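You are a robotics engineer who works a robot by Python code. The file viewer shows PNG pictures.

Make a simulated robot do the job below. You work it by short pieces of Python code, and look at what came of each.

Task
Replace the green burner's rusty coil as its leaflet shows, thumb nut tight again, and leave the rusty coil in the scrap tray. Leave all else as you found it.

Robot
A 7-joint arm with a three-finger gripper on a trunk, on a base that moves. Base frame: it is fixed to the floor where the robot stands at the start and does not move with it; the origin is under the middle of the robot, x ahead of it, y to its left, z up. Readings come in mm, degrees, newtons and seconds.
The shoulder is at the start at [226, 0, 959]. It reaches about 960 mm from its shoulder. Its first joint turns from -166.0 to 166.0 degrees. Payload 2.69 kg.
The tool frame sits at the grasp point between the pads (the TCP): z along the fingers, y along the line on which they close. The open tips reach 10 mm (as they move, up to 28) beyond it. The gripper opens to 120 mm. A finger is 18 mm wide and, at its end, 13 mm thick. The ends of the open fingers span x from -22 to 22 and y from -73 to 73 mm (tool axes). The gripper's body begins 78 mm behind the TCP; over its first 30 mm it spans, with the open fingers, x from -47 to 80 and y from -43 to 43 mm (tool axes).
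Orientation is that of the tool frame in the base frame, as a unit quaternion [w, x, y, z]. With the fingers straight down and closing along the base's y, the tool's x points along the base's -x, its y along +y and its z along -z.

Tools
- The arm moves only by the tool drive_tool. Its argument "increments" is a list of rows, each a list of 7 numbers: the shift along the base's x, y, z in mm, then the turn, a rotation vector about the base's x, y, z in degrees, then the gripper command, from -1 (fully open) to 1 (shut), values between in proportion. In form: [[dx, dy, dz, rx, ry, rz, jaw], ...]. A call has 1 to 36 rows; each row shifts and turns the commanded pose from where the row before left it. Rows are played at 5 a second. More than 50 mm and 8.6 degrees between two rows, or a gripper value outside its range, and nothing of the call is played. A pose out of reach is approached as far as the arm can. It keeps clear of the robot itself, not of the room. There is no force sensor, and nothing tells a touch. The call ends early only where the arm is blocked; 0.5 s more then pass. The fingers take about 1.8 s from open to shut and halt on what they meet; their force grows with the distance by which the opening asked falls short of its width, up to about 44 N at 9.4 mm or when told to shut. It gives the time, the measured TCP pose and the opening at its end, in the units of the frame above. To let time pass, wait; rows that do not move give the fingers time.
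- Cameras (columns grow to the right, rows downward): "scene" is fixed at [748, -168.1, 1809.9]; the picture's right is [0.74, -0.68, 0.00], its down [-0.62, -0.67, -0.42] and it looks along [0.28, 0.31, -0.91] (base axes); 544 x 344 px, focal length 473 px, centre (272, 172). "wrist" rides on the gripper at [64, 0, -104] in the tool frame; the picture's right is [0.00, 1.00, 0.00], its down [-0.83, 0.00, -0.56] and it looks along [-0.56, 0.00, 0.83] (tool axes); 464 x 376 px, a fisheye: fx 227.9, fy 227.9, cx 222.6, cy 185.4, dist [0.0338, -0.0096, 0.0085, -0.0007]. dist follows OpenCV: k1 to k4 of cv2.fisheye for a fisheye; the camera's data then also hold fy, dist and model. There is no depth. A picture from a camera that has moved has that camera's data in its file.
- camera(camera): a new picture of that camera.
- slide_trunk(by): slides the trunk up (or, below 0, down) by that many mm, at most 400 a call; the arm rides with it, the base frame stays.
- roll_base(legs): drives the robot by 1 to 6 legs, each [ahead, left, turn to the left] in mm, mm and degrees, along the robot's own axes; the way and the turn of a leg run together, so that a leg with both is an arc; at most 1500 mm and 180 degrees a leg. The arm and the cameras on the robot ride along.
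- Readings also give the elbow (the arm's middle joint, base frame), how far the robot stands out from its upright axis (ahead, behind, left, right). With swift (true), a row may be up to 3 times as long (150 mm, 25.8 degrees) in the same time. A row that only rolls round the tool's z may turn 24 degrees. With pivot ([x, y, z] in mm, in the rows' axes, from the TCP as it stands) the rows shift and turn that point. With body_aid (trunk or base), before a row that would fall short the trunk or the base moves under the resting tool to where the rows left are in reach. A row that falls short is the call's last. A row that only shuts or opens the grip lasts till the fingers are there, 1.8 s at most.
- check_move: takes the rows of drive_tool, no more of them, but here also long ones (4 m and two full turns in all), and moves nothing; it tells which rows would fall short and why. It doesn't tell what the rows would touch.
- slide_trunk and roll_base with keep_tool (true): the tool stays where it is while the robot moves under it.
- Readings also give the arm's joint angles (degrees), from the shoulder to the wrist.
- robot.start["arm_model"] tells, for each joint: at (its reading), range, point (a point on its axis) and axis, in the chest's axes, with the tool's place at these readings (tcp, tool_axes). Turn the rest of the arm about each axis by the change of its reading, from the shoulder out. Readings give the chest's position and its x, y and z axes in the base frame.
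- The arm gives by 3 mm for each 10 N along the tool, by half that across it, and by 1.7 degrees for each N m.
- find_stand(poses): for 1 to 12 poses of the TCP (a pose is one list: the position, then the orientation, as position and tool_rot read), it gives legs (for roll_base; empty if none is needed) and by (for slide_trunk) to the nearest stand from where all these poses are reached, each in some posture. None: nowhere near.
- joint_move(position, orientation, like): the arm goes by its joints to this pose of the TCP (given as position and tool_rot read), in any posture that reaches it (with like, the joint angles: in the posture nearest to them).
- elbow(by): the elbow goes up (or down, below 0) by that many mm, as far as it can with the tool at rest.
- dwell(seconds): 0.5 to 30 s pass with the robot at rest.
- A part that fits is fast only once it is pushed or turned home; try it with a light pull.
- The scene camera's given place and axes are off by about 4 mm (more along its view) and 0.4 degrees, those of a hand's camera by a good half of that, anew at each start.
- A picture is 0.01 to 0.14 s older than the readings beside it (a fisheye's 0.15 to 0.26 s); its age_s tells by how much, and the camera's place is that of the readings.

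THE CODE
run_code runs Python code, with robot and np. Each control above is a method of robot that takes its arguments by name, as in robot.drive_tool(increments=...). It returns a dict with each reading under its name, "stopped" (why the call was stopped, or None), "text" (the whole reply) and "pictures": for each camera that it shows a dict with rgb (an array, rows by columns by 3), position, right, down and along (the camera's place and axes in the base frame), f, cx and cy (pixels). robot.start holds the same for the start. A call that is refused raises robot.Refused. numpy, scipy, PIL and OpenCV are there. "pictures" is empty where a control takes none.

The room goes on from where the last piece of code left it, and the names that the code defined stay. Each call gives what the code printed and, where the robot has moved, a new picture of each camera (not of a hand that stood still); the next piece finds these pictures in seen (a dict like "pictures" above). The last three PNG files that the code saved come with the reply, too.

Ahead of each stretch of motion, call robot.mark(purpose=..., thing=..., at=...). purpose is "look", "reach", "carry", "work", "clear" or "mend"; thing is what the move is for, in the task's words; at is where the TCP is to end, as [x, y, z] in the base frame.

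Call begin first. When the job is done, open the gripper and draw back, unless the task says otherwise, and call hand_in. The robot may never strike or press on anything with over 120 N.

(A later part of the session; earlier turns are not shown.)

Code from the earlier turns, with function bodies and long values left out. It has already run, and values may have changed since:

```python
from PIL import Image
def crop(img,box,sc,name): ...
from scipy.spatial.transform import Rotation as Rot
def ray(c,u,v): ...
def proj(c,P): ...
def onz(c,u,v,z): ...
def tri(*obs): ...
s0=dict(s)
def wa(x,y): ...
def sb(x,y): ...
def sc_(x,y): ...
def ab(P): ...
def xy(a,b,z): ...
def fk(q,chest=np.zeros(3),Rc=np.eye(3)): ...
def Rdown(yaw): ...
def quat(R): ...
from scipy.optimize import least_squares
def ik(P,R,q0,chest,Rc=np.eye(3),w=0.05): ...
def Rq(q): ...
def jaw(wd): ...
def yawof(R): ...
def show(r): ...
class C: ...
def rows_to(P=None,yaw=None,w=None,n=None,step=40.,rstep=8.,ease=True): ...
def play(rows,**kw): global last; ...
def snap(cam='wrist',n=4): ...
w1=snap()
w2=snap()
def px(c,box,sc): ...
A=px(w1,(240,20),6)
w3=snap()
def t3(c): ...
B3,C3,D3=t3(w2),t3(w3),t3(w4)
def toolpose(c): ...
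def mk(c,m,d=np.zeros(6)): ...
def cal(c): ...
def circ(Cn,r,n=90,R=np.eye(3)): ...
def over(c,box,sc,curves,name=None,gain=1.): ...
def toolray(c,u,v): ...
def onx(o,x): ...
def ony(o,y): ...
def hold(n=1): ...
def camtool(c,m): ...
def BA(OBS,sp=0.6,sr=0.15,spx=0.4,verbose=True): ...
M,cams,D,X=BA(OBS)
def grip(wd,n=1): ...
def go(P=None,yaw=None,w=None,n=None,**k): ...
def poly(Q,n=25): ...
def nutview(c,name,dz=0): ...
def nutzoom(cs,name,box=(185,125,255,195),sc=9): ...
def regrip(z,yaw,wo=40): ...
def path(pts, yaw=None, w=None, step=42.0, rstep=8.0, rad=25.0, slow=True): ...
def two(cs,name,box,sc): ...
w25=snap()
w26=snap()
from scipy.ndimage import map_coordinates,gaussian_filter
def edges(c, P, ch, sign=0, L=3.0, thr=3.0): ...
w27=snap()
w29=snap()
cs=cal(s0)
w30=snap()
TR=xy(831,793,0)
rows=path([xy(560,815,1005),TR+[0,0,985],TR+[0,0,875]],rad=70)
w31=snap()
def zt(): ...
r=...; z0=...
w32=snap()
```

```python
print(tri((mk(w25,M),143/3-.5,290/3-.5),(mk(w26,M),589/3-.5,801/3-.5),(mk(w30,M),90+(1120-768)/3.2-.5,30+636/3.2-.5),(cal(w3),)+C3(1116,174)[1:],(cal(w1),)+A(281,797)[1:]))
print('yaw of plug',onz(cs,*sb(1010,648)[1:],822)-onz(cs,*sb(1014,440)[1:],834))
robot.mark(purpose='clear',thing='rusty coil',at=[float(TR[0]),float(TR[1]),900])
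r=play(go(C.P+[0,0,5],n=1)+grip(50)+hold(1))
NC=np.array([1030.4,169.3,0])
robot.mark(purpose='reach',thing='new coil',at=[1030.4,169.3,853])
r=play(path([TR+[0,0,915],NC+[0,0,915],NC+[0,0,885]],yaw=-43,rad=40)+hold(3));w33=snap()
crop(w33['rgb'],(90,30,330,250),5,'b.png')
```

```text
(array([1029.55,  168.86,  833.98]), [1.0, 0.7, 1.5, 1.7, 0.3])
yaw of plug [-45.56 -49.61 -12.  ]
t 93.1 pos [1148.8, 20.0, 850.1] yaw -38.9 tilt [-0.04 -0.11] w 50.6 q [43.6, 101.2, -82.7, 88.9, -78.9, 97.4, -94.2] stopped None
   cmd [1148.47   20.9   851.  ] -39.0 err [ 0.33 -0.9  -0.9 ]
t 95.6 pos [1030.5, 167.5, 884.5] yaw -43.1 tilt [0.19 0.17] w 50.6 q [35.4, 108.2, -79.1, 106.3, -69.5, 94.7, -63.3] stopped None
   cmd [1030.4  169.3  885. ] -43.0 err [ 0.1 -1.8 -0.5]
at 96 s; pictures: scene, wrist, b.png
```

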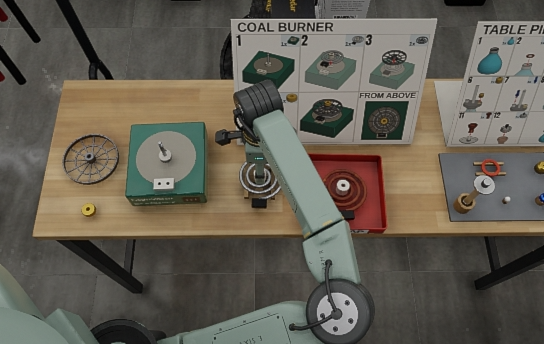

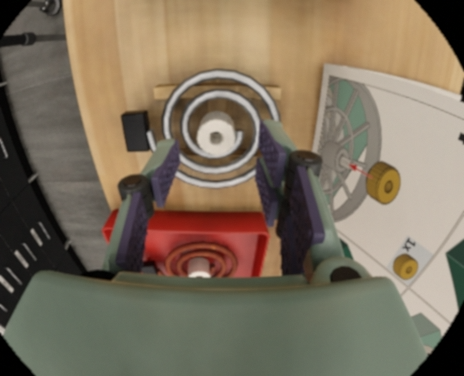

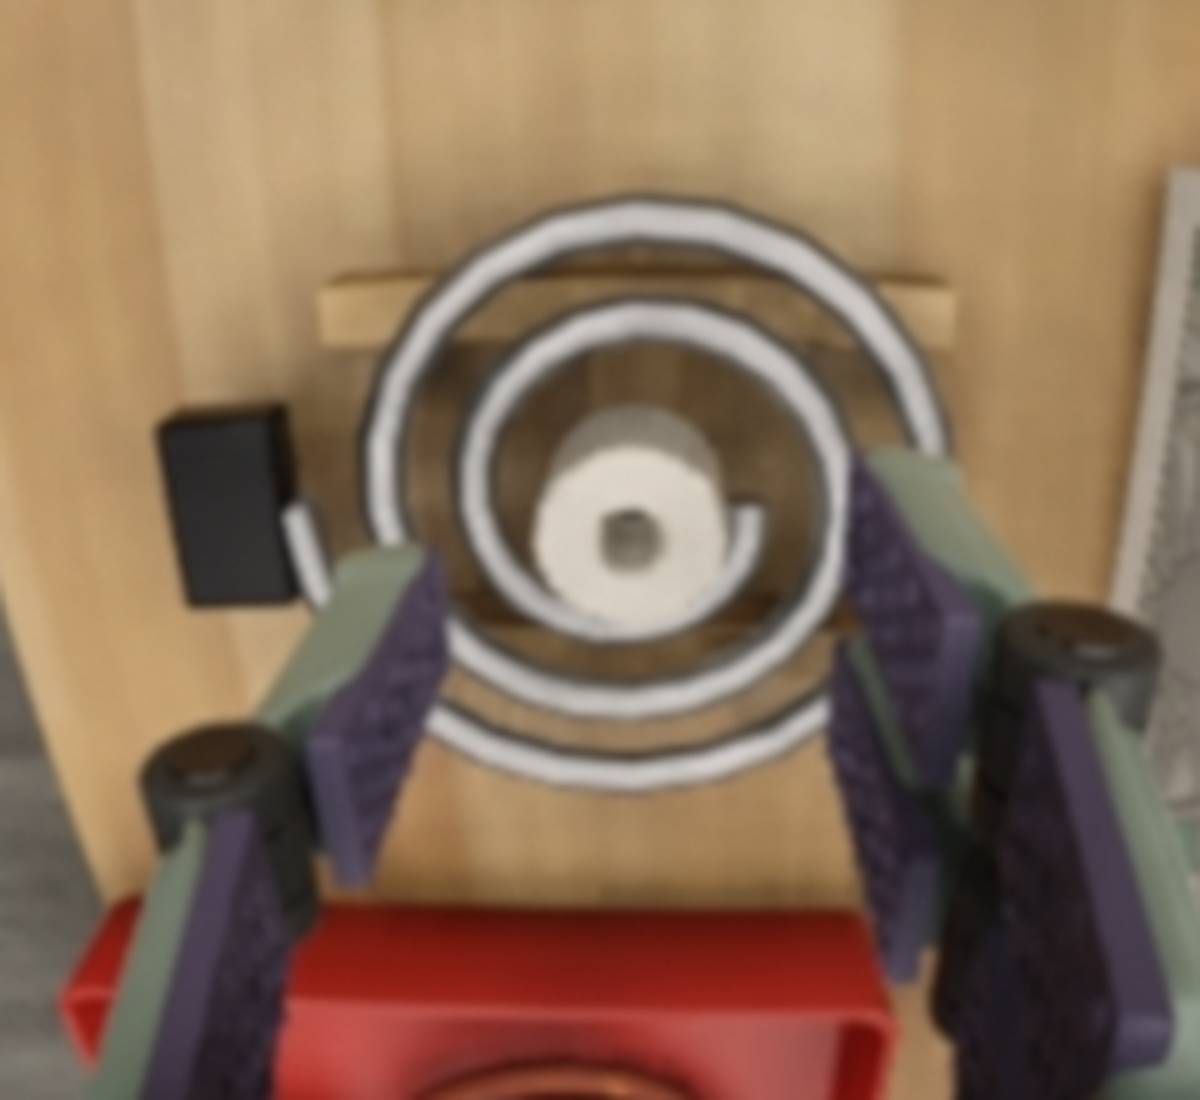

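```python
# coil model in tool frame: plug along -y, tool z down
def spiral(p,th,dr=0):
    x,y,z,yw,r0,k=p[:6]; tx,ty=(p[6],p[7]) if len(p)>6 else (0,0)
    r=r0-k*th/(2*np.pi)+dr
    L=np.c_[-r*np.sin(th),-r*np.cos(th),0*th]
    return np.array([x,y,z])+L@Rot.from_rotvec(np.radians([tx,ty,yw])).as_matrix().T
ct30=camtool(w30,M);ct33=camtool(w33,M)
th=np.linspace(0,5*np.pi,300)
p30=[0,0,35.6,0,54.5,15];p33=[0,-1.5,68,0,54.5,15]
a=over(ct30,(90,50,330,230),3.3,[spiral(p30,th)]);b=over(ct33,(90,50,330,230),3.3,[spiral(p33,th)])
Image.fromarray(np.hstack([a,b])).save('a.png')
two([w30,w33],'b.png',(100,100,170,180),10)
```

```text
at 96 s; pictures: a.png, b.png
```

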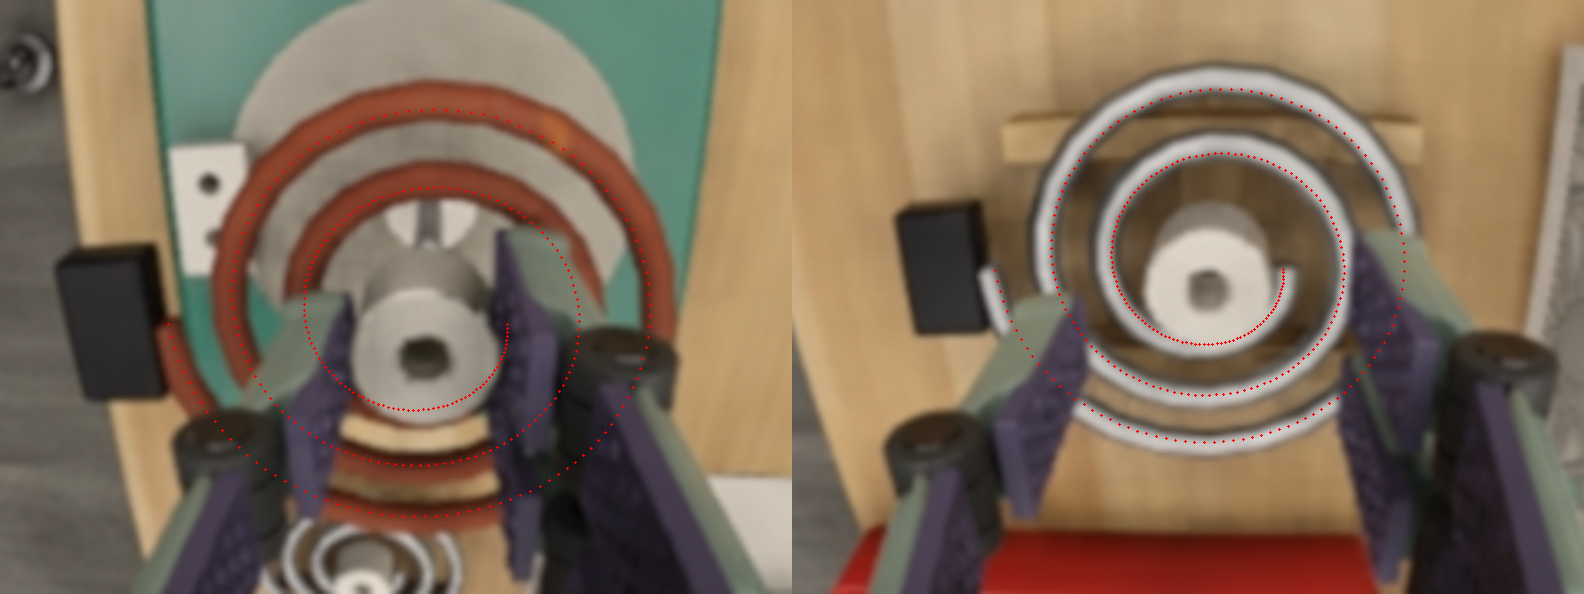

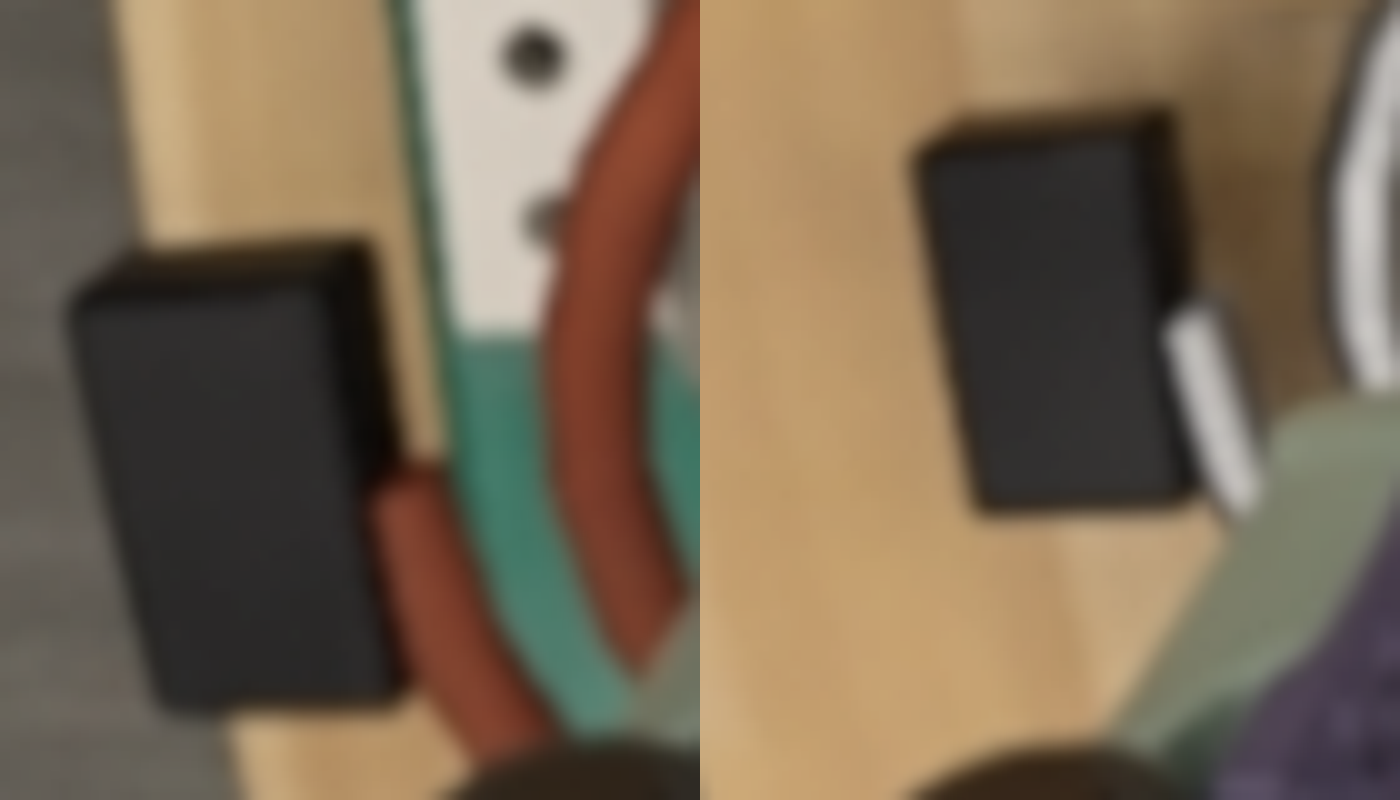

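```python
def tube_pts(c,p,kind,mask):
    th=np.radians(np.arange(10,900,4.));P=spiral(p,th);q=proj(c,P);t=np.gradient(q,axis=0);t/=np.linalg.norm(t,axis=1)[:,None];n=np.c_[t[:,1],-t[:,0]]
    im=c['rgb'].astype(float)+4;su=im.sum(2)
    f=(im[...,0]-im[...,1])/su if kind=='old' else -(im[...,0]-im[...,2])/su
    if kind=='new': f=im.sum(2)/765.
    out=[]
    for i in range(len(th)):
        if not mask(*q[i]): continue
        hw=3.5/np.linalg.norm(P[i]-c['position'])*228*(1 if kind=='old' else 0.75)
        s=np.arange(-hw-3,hw+3,.1);v=map_coordinates(f,[q[i,1]+s*n[i,1],q[i,0]+s*n[i,0]],order=1)
        g=gaussian_filter(v,5,order=1,mode='nearest')
        a=np.argmax(np.where(s<-hw+2.5,g,-9));b=np.argmin(np.where(s>hw-2.5,g,9))
        if abs((s[b]-s[a])/2-hw)>1.3: continue
        out.append((th[i],*(q[i]+(s[a]+s[b])/2*n[i]),*n[i]))
    return np.array(out)
m30=lambda u,v:(v<116 or (u<172 and v<165 and u>138) or (u>282 and v<145) or (196<u<236 and v>186))
m33=lambda u,v:(v<116 or (u<200 and v<135 and u>150) or (186<u<250 and v>162))
def fit_sp(c,p,kind,mask,free,it=4):
    p=np.array(list(p)+[0,0][:8-len(p)],float)
    for _ in range(it):
        E=tube_pts(c,p,kind,mask)
        def f(x):
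            pp=p.copy();pp[free]=x;return ((proj(c,spiral(pp,E[:,0]))-E[:,1:3])*E[:,3:5]).sum(1)
        r=least_squares(f,p[free],loss='soft_l1',f_scale=.3);p[free]=r.x
    print(p,len(E),'rms',np.std(r.fun).round(2));return p
p30=fit_sp(ct30,[0,0,35.6,0,57,14.5],'old',m30,[0,1,4,5])
p33=fit_sp(ct33,[0,-1.5,68,0,p30[4],p30[5]],'new',m33,[0,1,2])
p33b=fit_sp(ct33,p33,'new',m33,[0,1,2,6,7])
a=over(ct30,(90,50,330,230),3.3,[spiral(p30,th)]);b=over(ct33,(90,50,330,230),3.3,[spiral(p33,th)])
Image.fromarray(np.hstack([a,b])).save('a.png')
def ontz(c,u,v,z): return onz(c,u,v,z)
for c,p,pts,hub in [(ct30,p30,[(68,297),(158,714),(405,708)],(218.3-.5,158.6-.5)),(ct33,p33,[(910-700,150),(977-700,517),(1200-700,503)],(90+632/5-.5,30+541/5-.5))]:
    print([onz(c,100+x/10-.5,100+y/10-.5,p[2]-5)-p[:3] for x,y in pts],onz(c,*hub,p[2]-18)-p[:3])
print(toolpose(w33)[0])
```

```text
[ 0.18  0.66 35.6   0.   55.95 15.08  0.    0.  ] 91 rms 0.31
[ 0.55 -1.81 67.61  0.   55.95 15.08  0.    0.  ] 119 rms 0.17
[ 0.53 -1.77 67.71  0.   55.95 15.08  0.71 -0.08] 118 rms 0.16
[array([ 16.77, -76.14,  -5.  ]), array([-16.05, -76.67,  -5.  ]), array([-15.62, -56.58,  -5.  ])] [  0.79  -0.33 -18.  ]
[array([ 17.04, -76.58,  -5.  ]), array([-15.73, -76.56,  -5.  ]), array([-14.89, -55.96,  -5.  ])] [  0.7    0.01 -18.  ]
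[1029.16  167.67  885.25]
at 96 s; pictures: a.png
```

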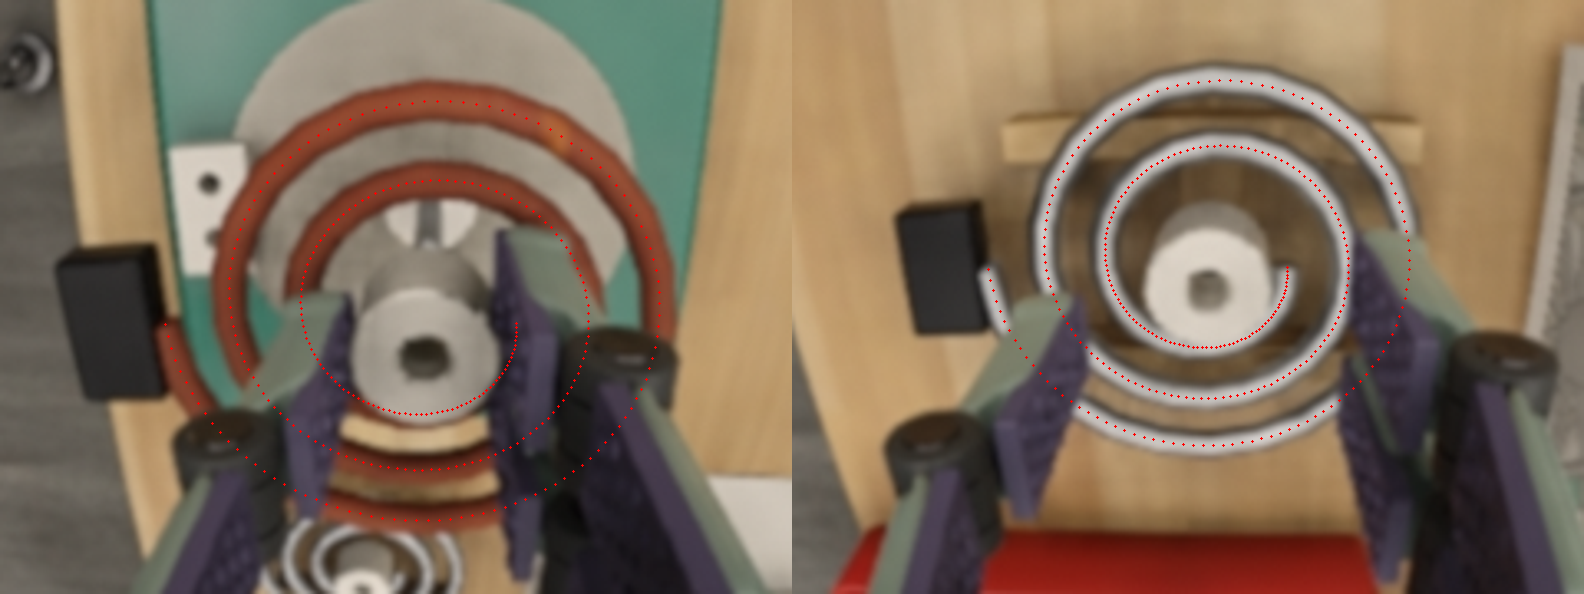

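```python
Rt=Rdown(C.yaw);d=Rt@np.array([0.37,-2.2,32.0]);print(d)
r=play(go(C.P+d*0.8,n=2,w=42)+go(C.P+d*0.2,n=1)+hold(3));w34=snap();print(toolpose(w34)[0])
ct=camtool(w34,M)
m34=lambda u,v:(v<116 or (u<160 and v<150 and u>138) or (u>287 and v<140) or (196<u<236 and v>186))
p34=fit_sp(ct,[0.2,0.5,35.6,0,p30[4],p30[5]],'new',m34,[0,1,2])
two([w26,w34],'a.png',(90,30,330,250),3.2)
```

```text
[ -1.77  -1.36 -32.  ]
t 96.9 pos [1028.6, 167.3, 852.9] yaw -43.1 tilt [0.19 0.17] w 42.2 q [35.9, 106.0, -81.9, 108.8, -72.3, 92.1, -62.4] stopped None
   cmd [1028.63  167.94  853.  ] -43.0 err [-0.03 -0.64 -0.1 ]
[1028.19  167.63  852.83]
[ 0.87  0.65 34.8   0.   55.95 15.08  0.    0.  ] 79 rms 0.22
at 97 s; pictures: scene, wrist, a.png
```

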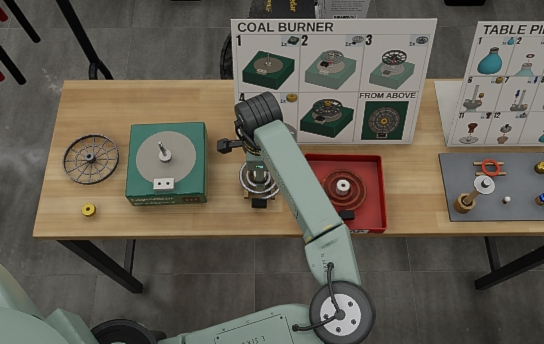

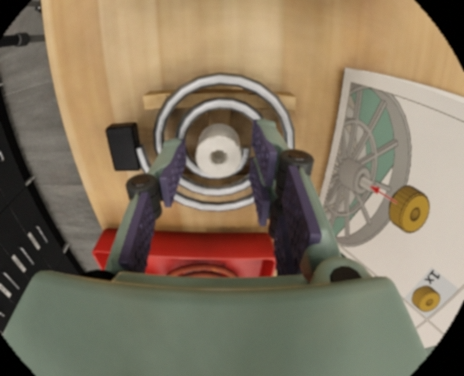

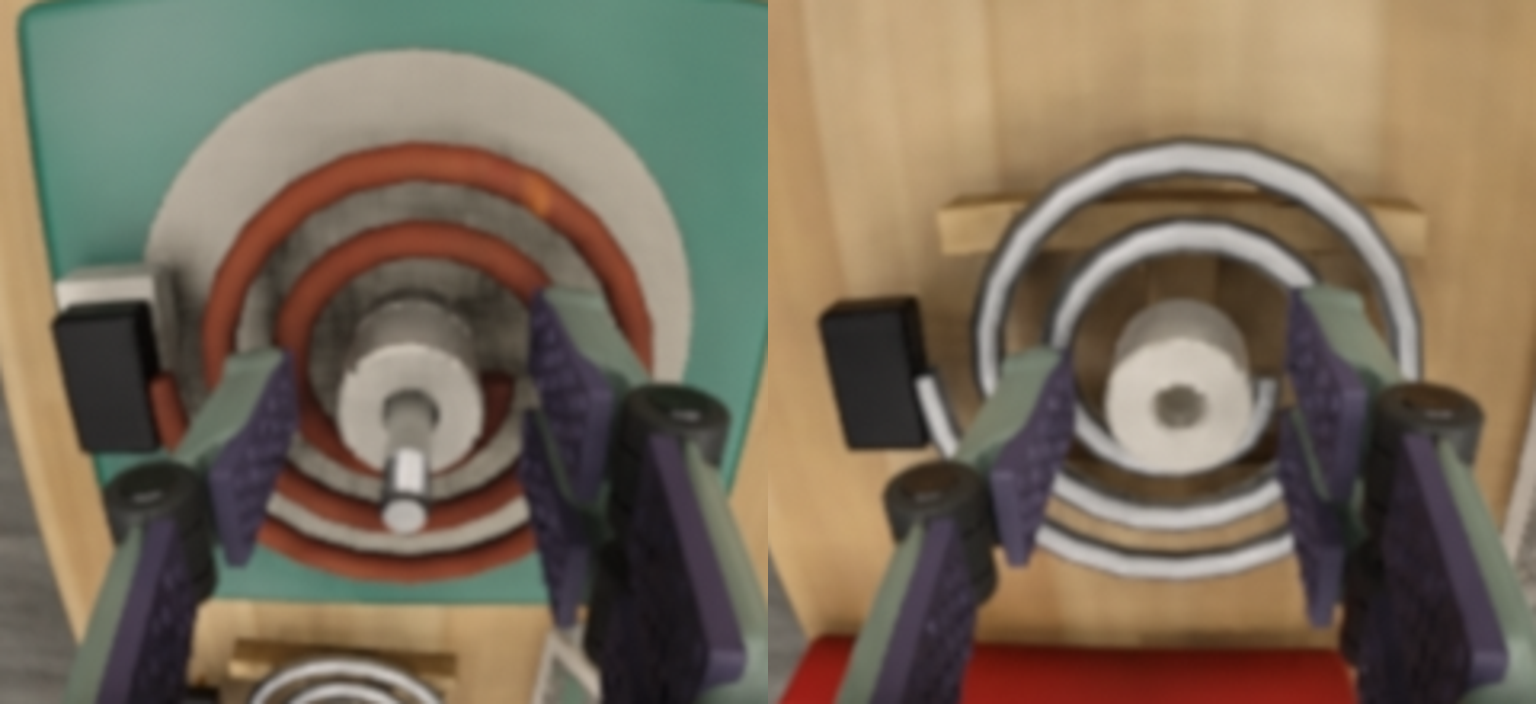

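```python
d=Rt@np.array([0.7,0,-0.4])
r=play(go(C.P+d,n=1,w=36)+grip(0)+hold(1))
robot.mark(purpose='carry',thing='new coil',at=[890.5,324.6,921])
r=play(path([[C.P[0],C.P[1],1005],[890.5,324.6,1010],[890.5,324.6,992]],yaw=-39,rad=55)+hold(3));w35=snap();print(toolpose(w35)[0])
ct=camtool(w35,M)
p35=fit_sp(ct,[0.2,0.5,35.6,0,p30[4],p30[5]],'new',m30,[0,1,2])
p35b=fit_sp(ct,p35,'new',m30,[0,1,2,6,7])
two([w30,w35],'a.png',(90,30,330,250),3.2)
two([w30,w35],'b.png',(100,100,170,180),10)
two([w30,w35],'c.png',(185,100,255,185),10)
```

```text
t 98.5 pos [1028.8, 168.8, 854.1] yaw -43.1 tilt [0.15 0.06] w 27.3 q [35.6, 106.1, -81.9, 108.6, -72.2, 92.1, -62.3] stopped None
   cmd [1028.12  168.42  853.4 ] -43.0 err [0.68 0.38 0.7 ]
t 101.6 pos [892.3, 325.8, 988.5] yaw -38.9 tilt [-0.22  0.08] w 26.6 q [10.7, 116.4, -69.6, 101.6, -59.2, 102.2, -41.8] stopped None
   cmd [890.5 324.6 992. ] -39.0 err [ 1.8  1.2 -3.5]
[892.14 325.   989.77]
[-0.09  0.66 35.01  0.   55.95 15.08  0.    0.  ] 88 rms 0.24
[-0.1   0.74 35.06  0.   55.95 15.08  0.98  0.05] 86 rms 0.17
at 102 s; pictures: scene, wrist, a.png, b.png, c.png
```

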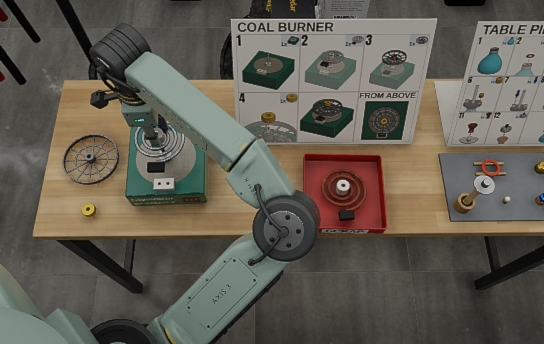

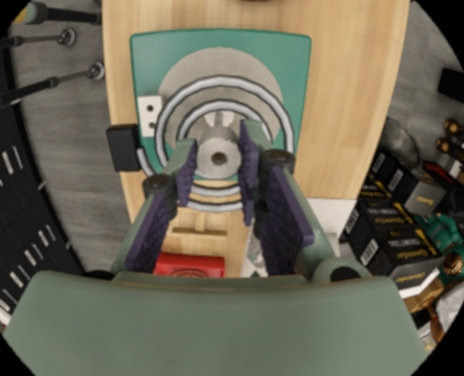

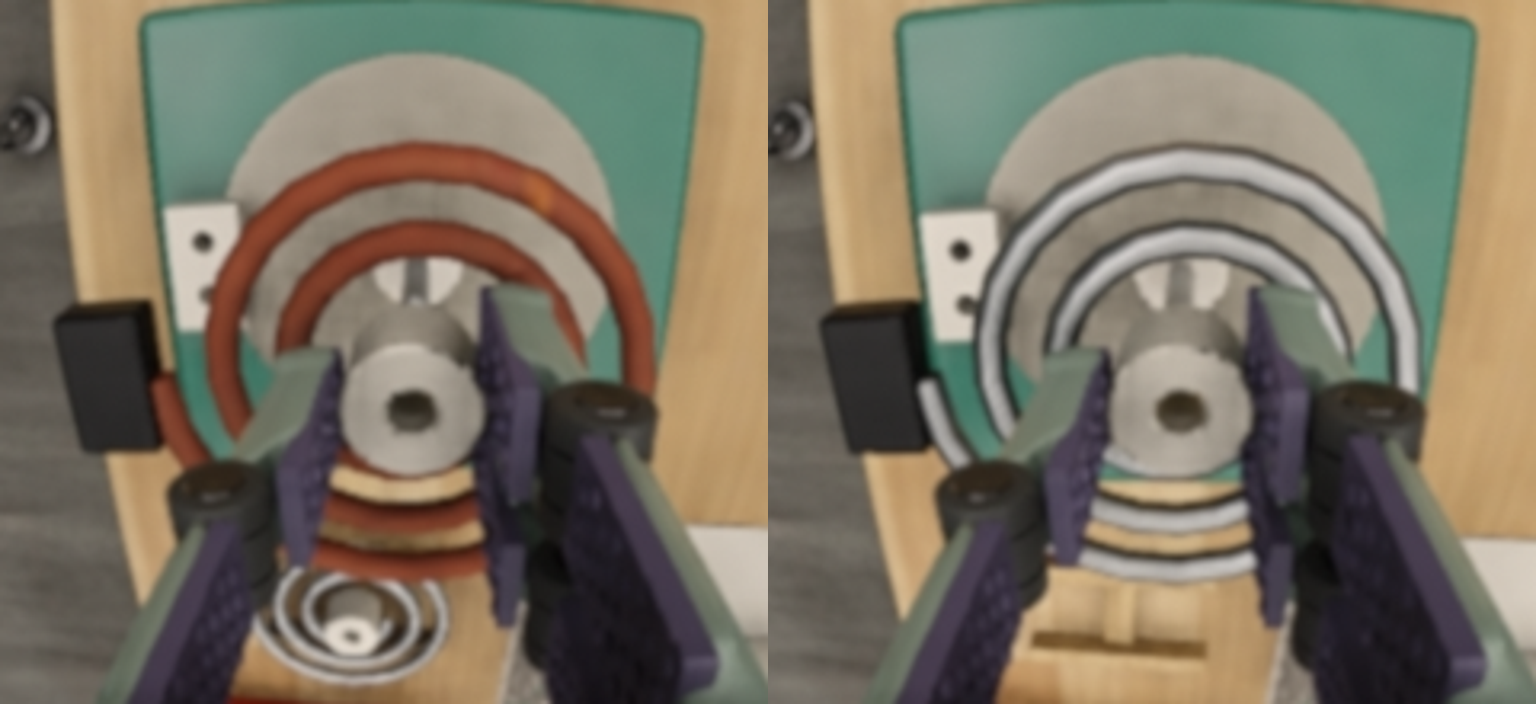

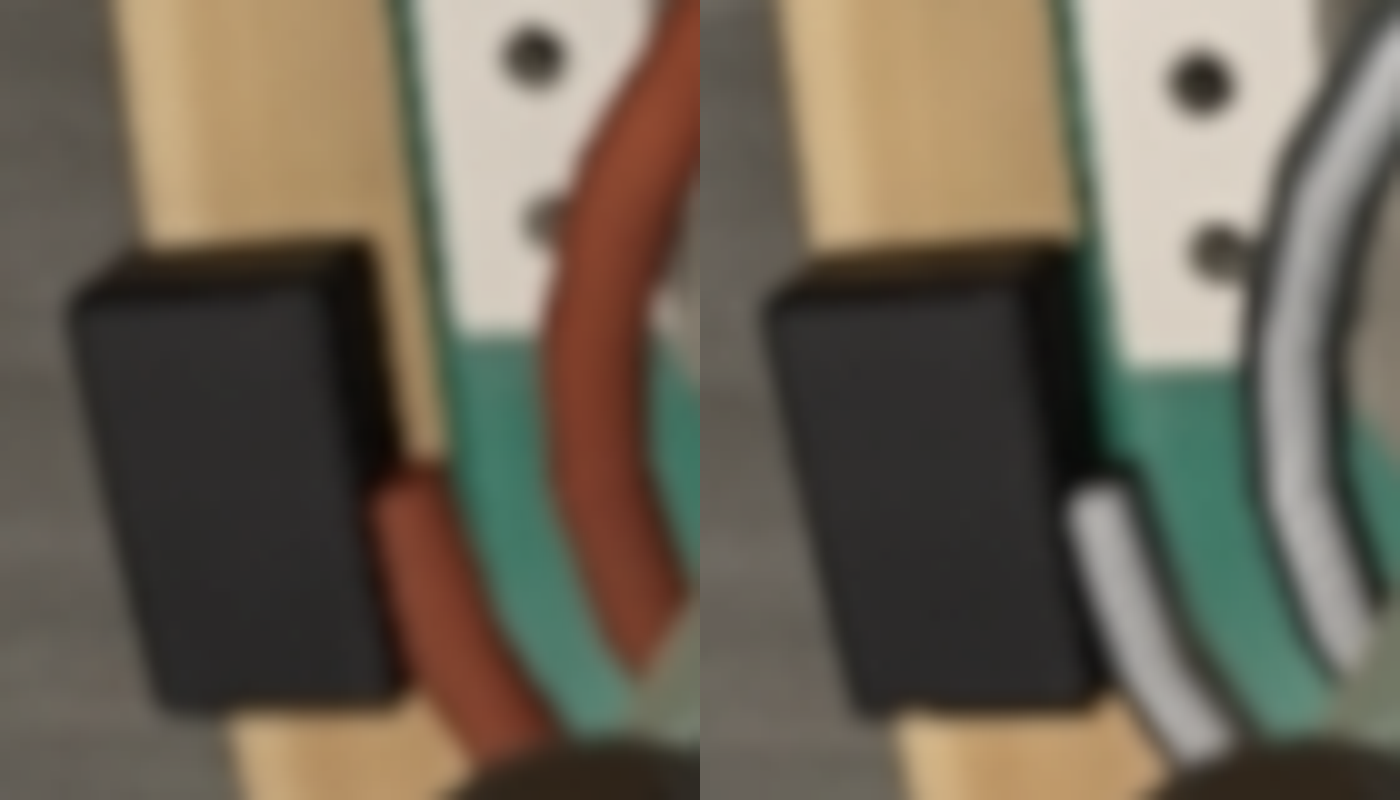

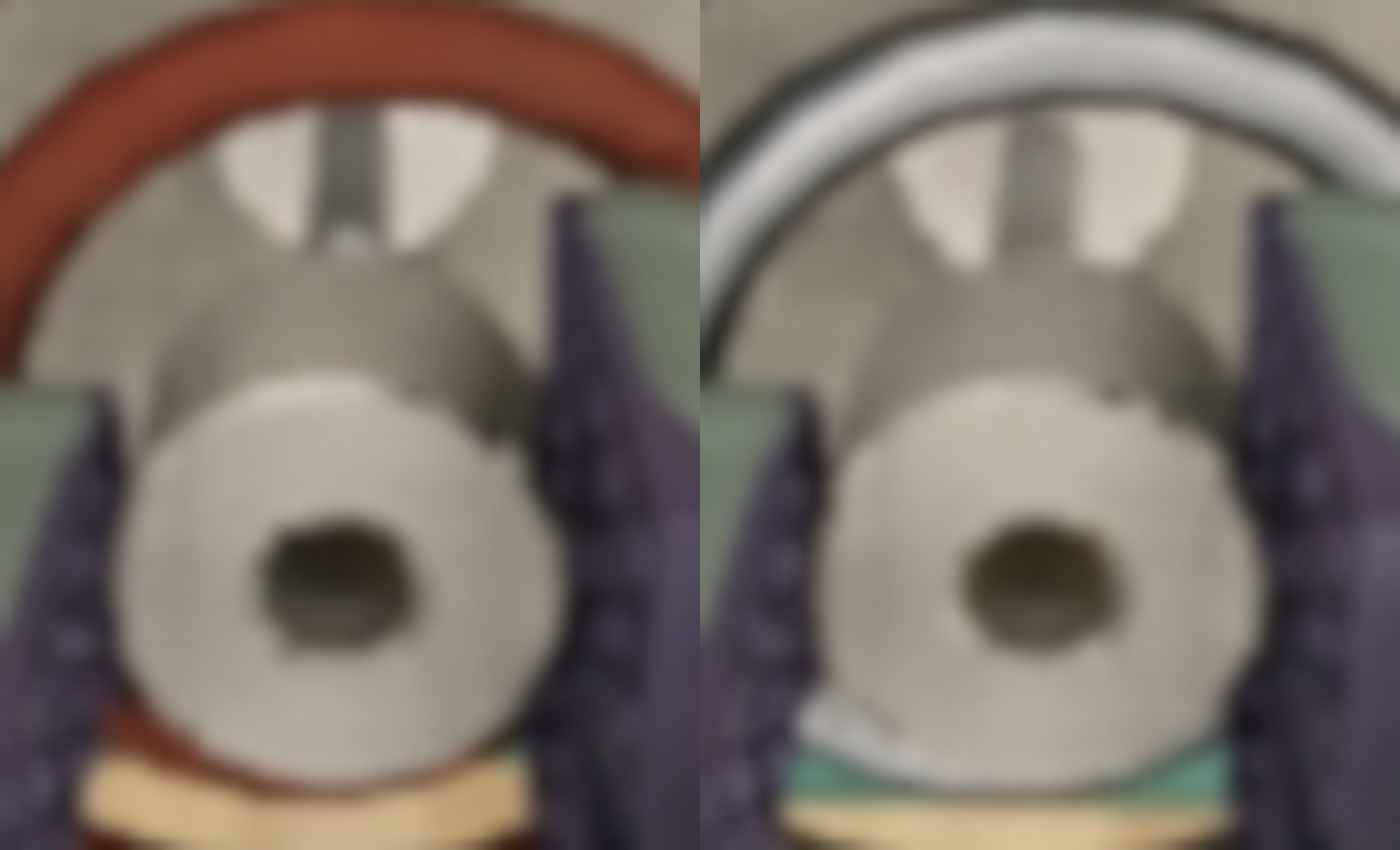

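```python
def fit_disc(c,p0,free=(0,1),valid=None,it=3):
    k=mk(c,M);p=np.array(p0,float);free=list(free)
    for j in range(it):
        P=circ(p[:3],p[3],180);E=edges(k,P,[-1,1,0],L=4 if j==0 else 2.5,thr=4)
        im=c['rgb'].astype(float);good=[]
        for e in E:
            a=e[1:3]+3*e[3:5];b=e[1:3]-3*e[3:5]
            ca=im[int(round(a[1])),int(round(a[0]))];cb=im[int(round(b[1])),int(round(b[0]))]
            isg=lambda x:x[1]-x[0]>20 and x[1]>90 and x[2]>x[0]+5
            isd=lambda x:abs(x[0]-x[1])<16 and x[0]>125 and 5<x[0]-x[2]<36
            if (isg(ca) and isd(cb)) or (isg(cb) and isd(ca)): good.append(e)
        E=np.array(good);ii=E[:,0].astype(int)
        def f(x):
            pp=p.copy();pp[free]=x;return ((proj(k,circ(pp[:3],pp[3],180)[ii])-E[:,1:3])*E[:,3:5]).sum(1)
        r=least_squares(f,p[free],loss='soft_l1',f_scale=.3);p[free]=r.x
    return p,len(E),np.std(r.fun).round(2),k
for nm in ('w25','w26','w27','w29','w30','w35'):
    c=globals()[nm]
    p,n,rms,k=fit_disc(c,[890,325,866,65],(0,1,3))
    print(nm,p,n,rms,'tcp',k['Pt'],'disc-tcp',p[:2]-k['Pt'][:2],'tilt',np.degrees(k['Rt'][:2,2]))
```

```text
w25 [890.55 325.83 866.    67.12] 78 0.12 tcp [891.69 324.35 959.86] disc-tcp [-1.14  1.48] tilt [-0.19  0.1 ]
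w26 [890.22 323.78 866.    66.94] 84 0.14 tcp [889.83 324.18 921.1 ] disc-tcp [ 0.39 -0.41] tilt [ 0.01 -0.32]
w27 [890.17 323.78 866.    66.88] 87 0.13 tcp [889.62 323.79 921.11] disc-tcp [ 0.55 -0.01] tilt [-0.01 -0.35]
w29 [890.3  324.03 866.    66.93] 84 0.14 tcp [890.47 324.69 929.34] disc-tcp [-0.17 -0.66] tilt [-0.13 -0.3 ]
w30 [889.84 322.96 866.    66.59] 80 0.14 tcp [890.03 323.75 998.44] disc-tcp [-0.19 -0.79] tilt [-0.01 -0.31]
w35 [891.36 324.07 866.    66.57] 86 0.32 tcp [892.14 325.   989.77] disc-tcp [-0.78 -0.94] tilt [-0.22  0.16]
at 102 s; pictures: none, as the robot has not moved
```

```python
r=play(go(C.P+[-1.1,-0.8,-5],n=1)+go(C.P+[0,0,-13],n=3)+hold(2));w36=snap();print(toolpose(w36)[0])
p,n,rms,k=fit_disc(w36,[890,325,866,66.8],(0,1,3));print(p,p[:2]-k['Pt'][:2])
if toolpose(w36)[0][2]-C.P[2]<1.5:
    r=play(go([C.P[0],C.P[1],936],n=4)+hold(3));w37=snap();print(toolpose(w37)[0])
    p,n,rms,k=fit_disc(w37,[890,325,866,66.8],(0,1,3));print(p,p[:2]-k['Pt'][:2])
    two([w29,w37],'a.png',(90,30,330,250),3.2)
    two([w29,w37],'b.png',(100,100,170,180),10)
    sx=snap('scene');crop(sx['rgb'],(130,140,200,205),12,'c.png')
```

```text
t 102.9 pos [890.1, 323.8, 973.6] yaw -38.9 tilt [-0.07  0.15] w 26.6 q [11.3, 115.2, -70.6, 104.1, -60.3, 100.6, -40.9] stopped None
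   cmd [889.4 323.8 974. ] -39.0 err [ 0.7  0.  -0.4]
[889.03 323.32 973.53]
[891.43 322.48 866.    67.95] [ 2.4  -0.84]
t 104.4 pos [889.8, 324.2, 936.1] yaw -38.9 tilt [0.01 0.36] w 26.6 q [11.7, 112.8, -73.5, 107.9, -63.1, 97.3, -39.7] stopped None
   cmd [889.4 323.8 936. ] -39.0 err [0.4 0.4 0.1]
[888.94 323.73 936.26]
[890.48 324.02 866.    67.07] [1.54 0.29]
at 104 s; pictures: scene, wrist, a.png, b.png, c.png
```

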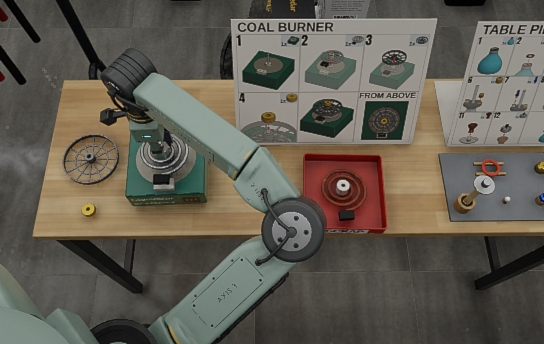

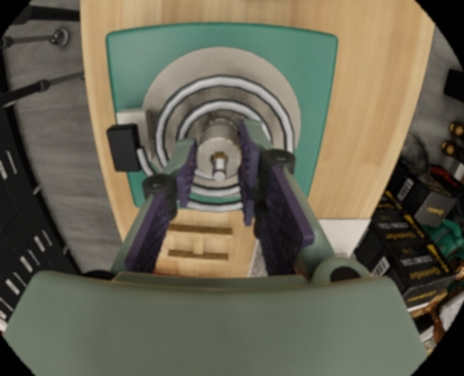

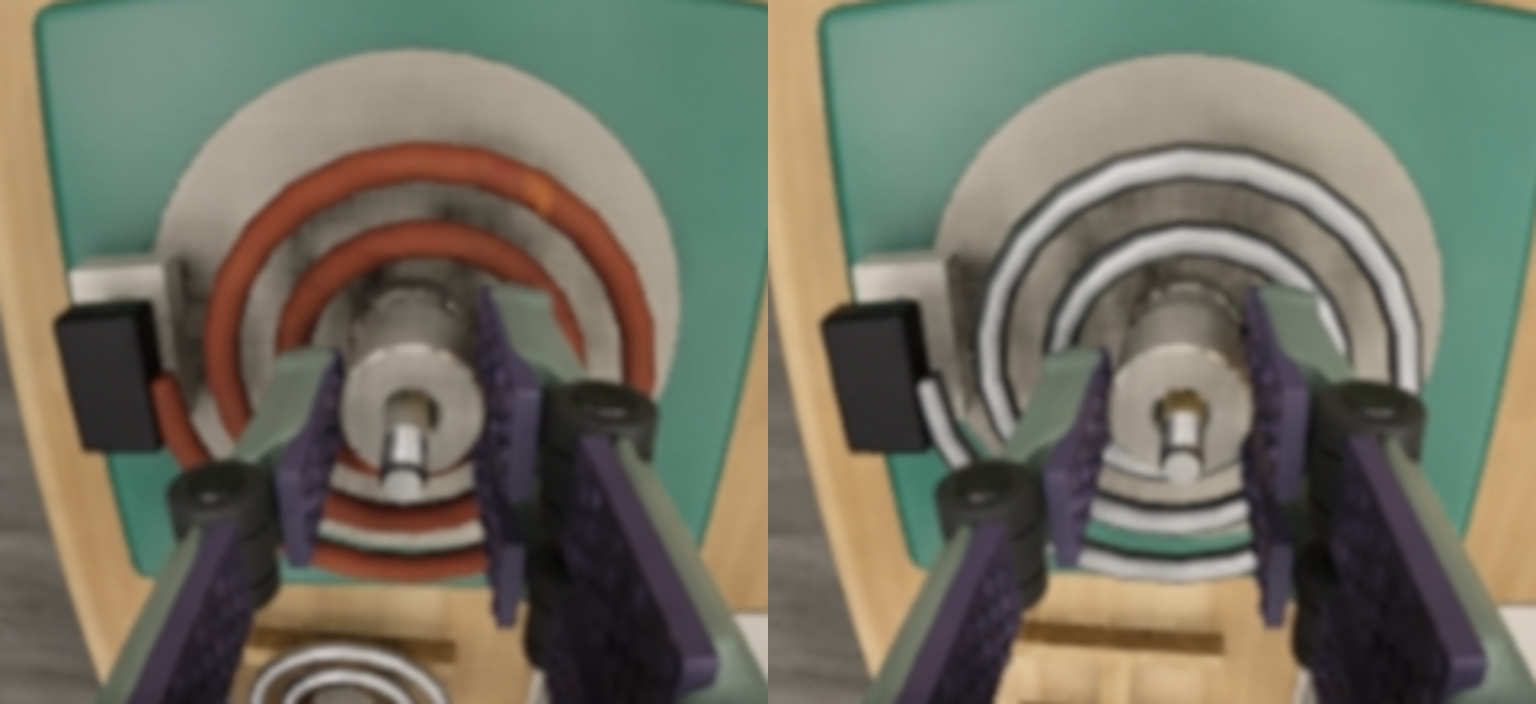

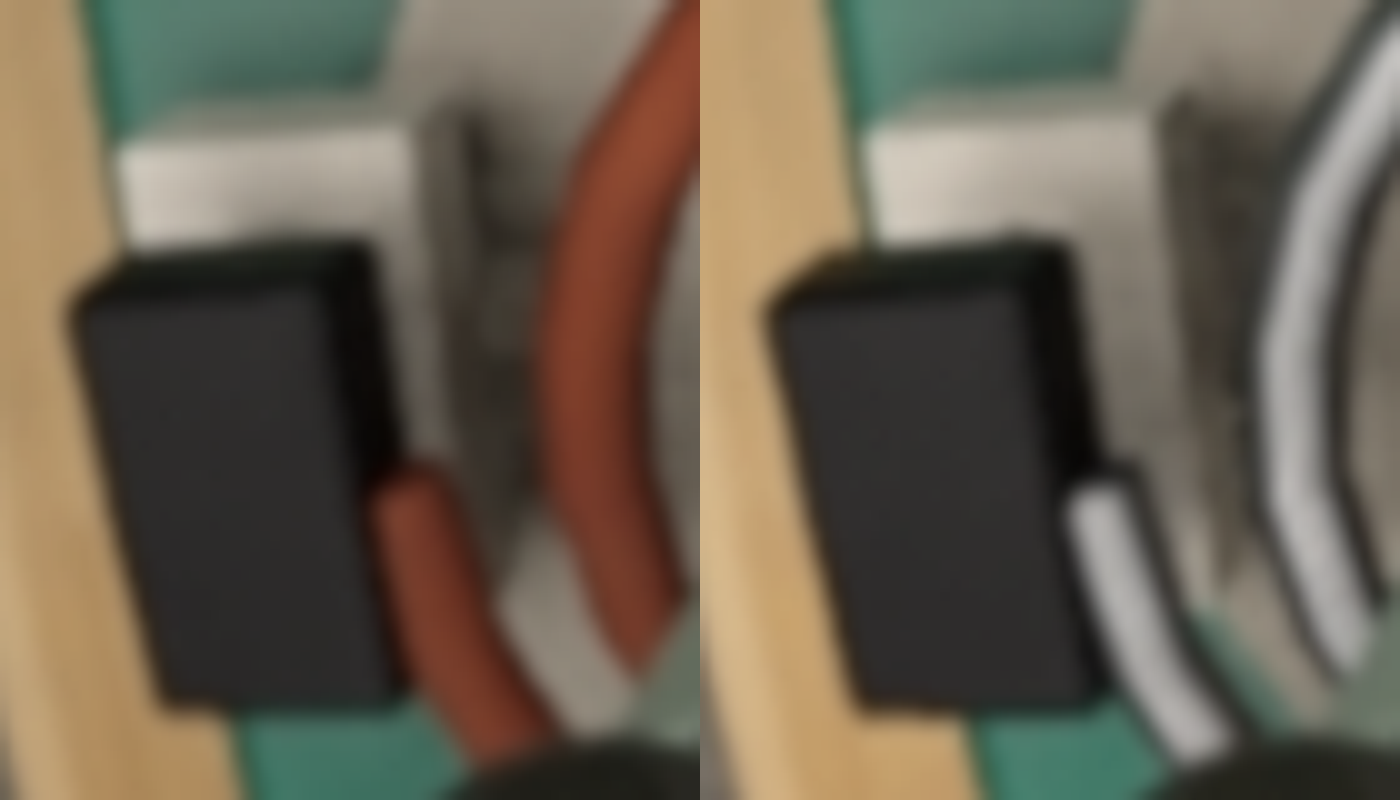

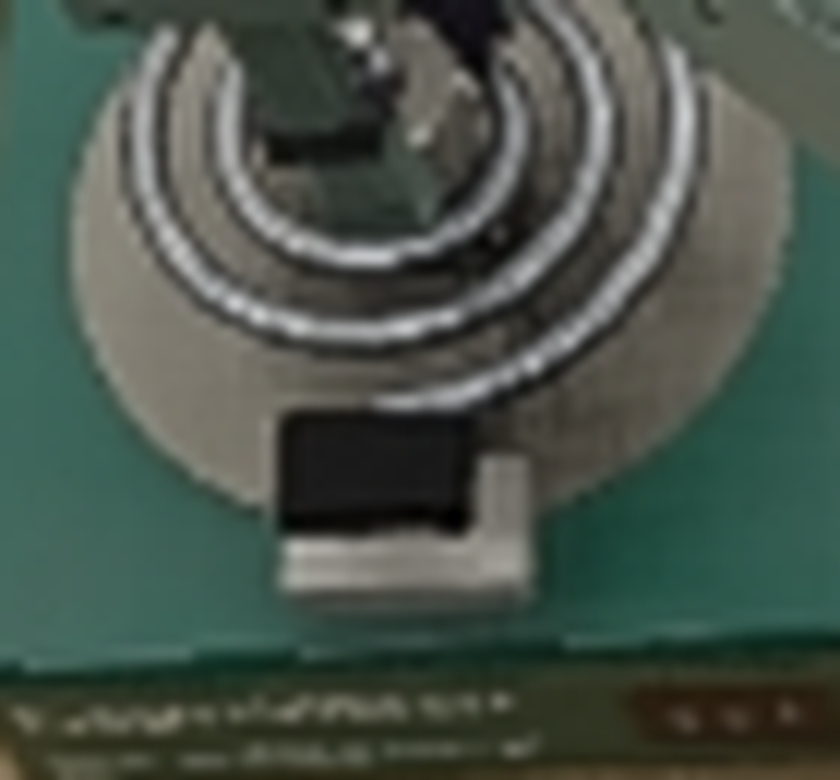

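```python
two([w27,w29,w37],'b.png',(100,100,160,140),9)
for c,pts in [(w29,[(115,148),(410,125)]),(w37,[(868-700,131),(1155-700,113)])]:
    ct=camtool(c,M);zz=toolpose(c)[0][2]-877
    print([onz(ct,100+x/10-.5,100+y/10-.5,zz) for x,y in pts])
```

```text
[array([ 21.2 , -81.41,  52.34]), array([ 21.33, -56.98,  52.34])]
[array([ 20.35, -80.16,  59.26]), array([ 20.2 , -55.86,  59.26])]
at 104 s; pictures: b.png
```

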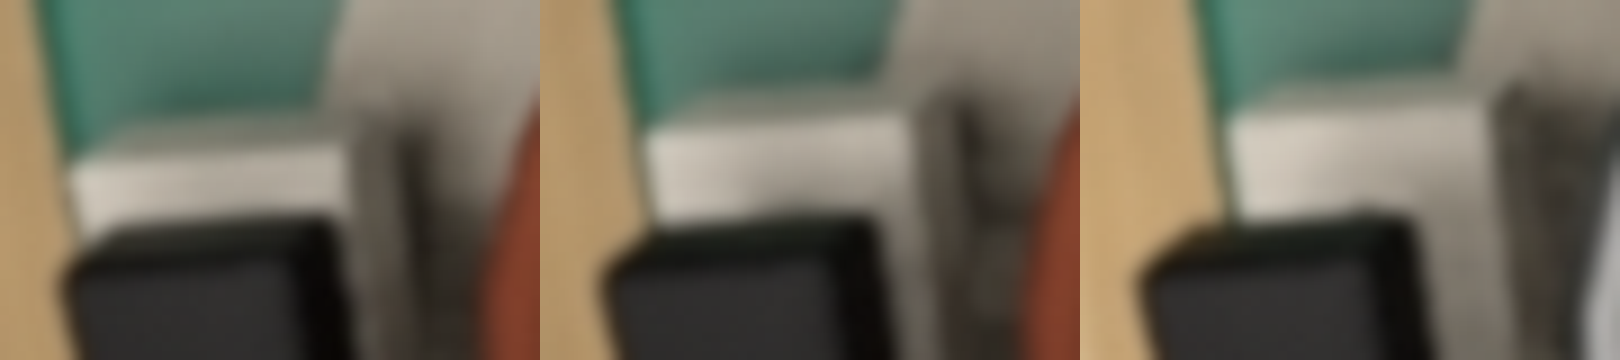

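```python
for c,pts in [(w27,[(72,172),(345,145)]),(w29,[(645-540,134),(908-540,113)]),(w37,[(1230-1080,120),(1488-1080,102)])]:
    ct=camtool(c,M);zz=toolpose(c)[0][2]-877
    print([onz(ct,100+x/9-.5,100+y/9-.5,zz) for x,y in pts])
two([w27,w29,w37],'b.png',(198,140,238,200),12)
```

```text
[array([ 20.41, -80.52,  44.11]), array([ 21.04, -56.19,  44.11])]
[array([ 21.12, -81.28,  52.34]), array([ 21.29, -57.08,  52.34])]
[array([ 20.17, -80.31,  59.26]), array([ 20.18, -56.  ,  59.26])]
at 104 s; pictures: b.png
```

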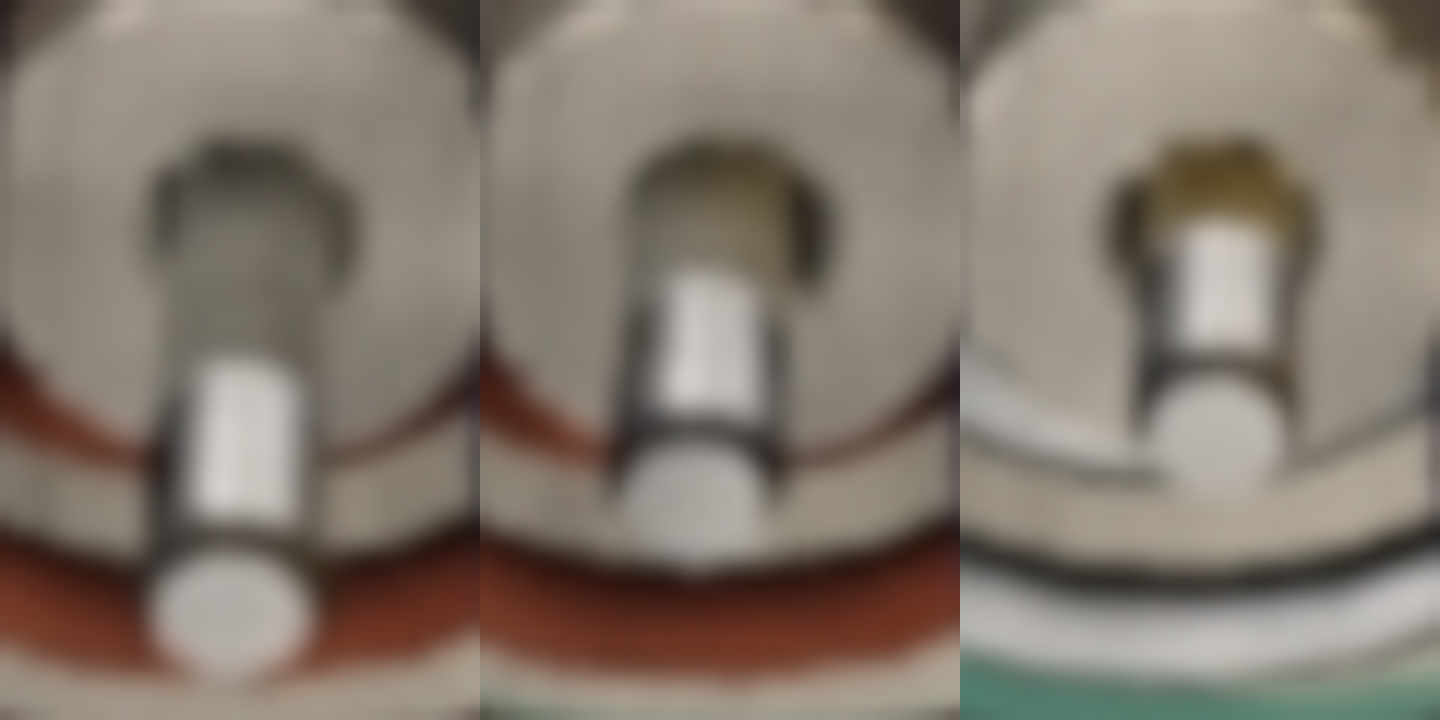

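```python
robot.mark(purpose='work',thing='new coil',at=[890,323.9,921])
r=play(go(C.P+[0.55,0.1,-3],n=1)+go([C.P[0],C.P[1],921.5],n=4)+hold(2));w38=snap();print(toolpose(w38)[0])
two([w27,w38],'a.png',(90,30,330,250),3.2)
```

```text
t 105.9 pos [889.6, 322.9, 921.9] yaw -38.9 tilt [-0.03  0.25] w 26.6 q [11.9, 111.8, -74.7, 109.0, -64.3, 96.2, -39.4] stopped None
   cmd [889.95 323.9  921.5 ] -39.0 err [-0.35 -1.    0.4 ]
[889.39 323.54 922.4 ]
at 106 s; pictures: scene, wrist, a.png
```

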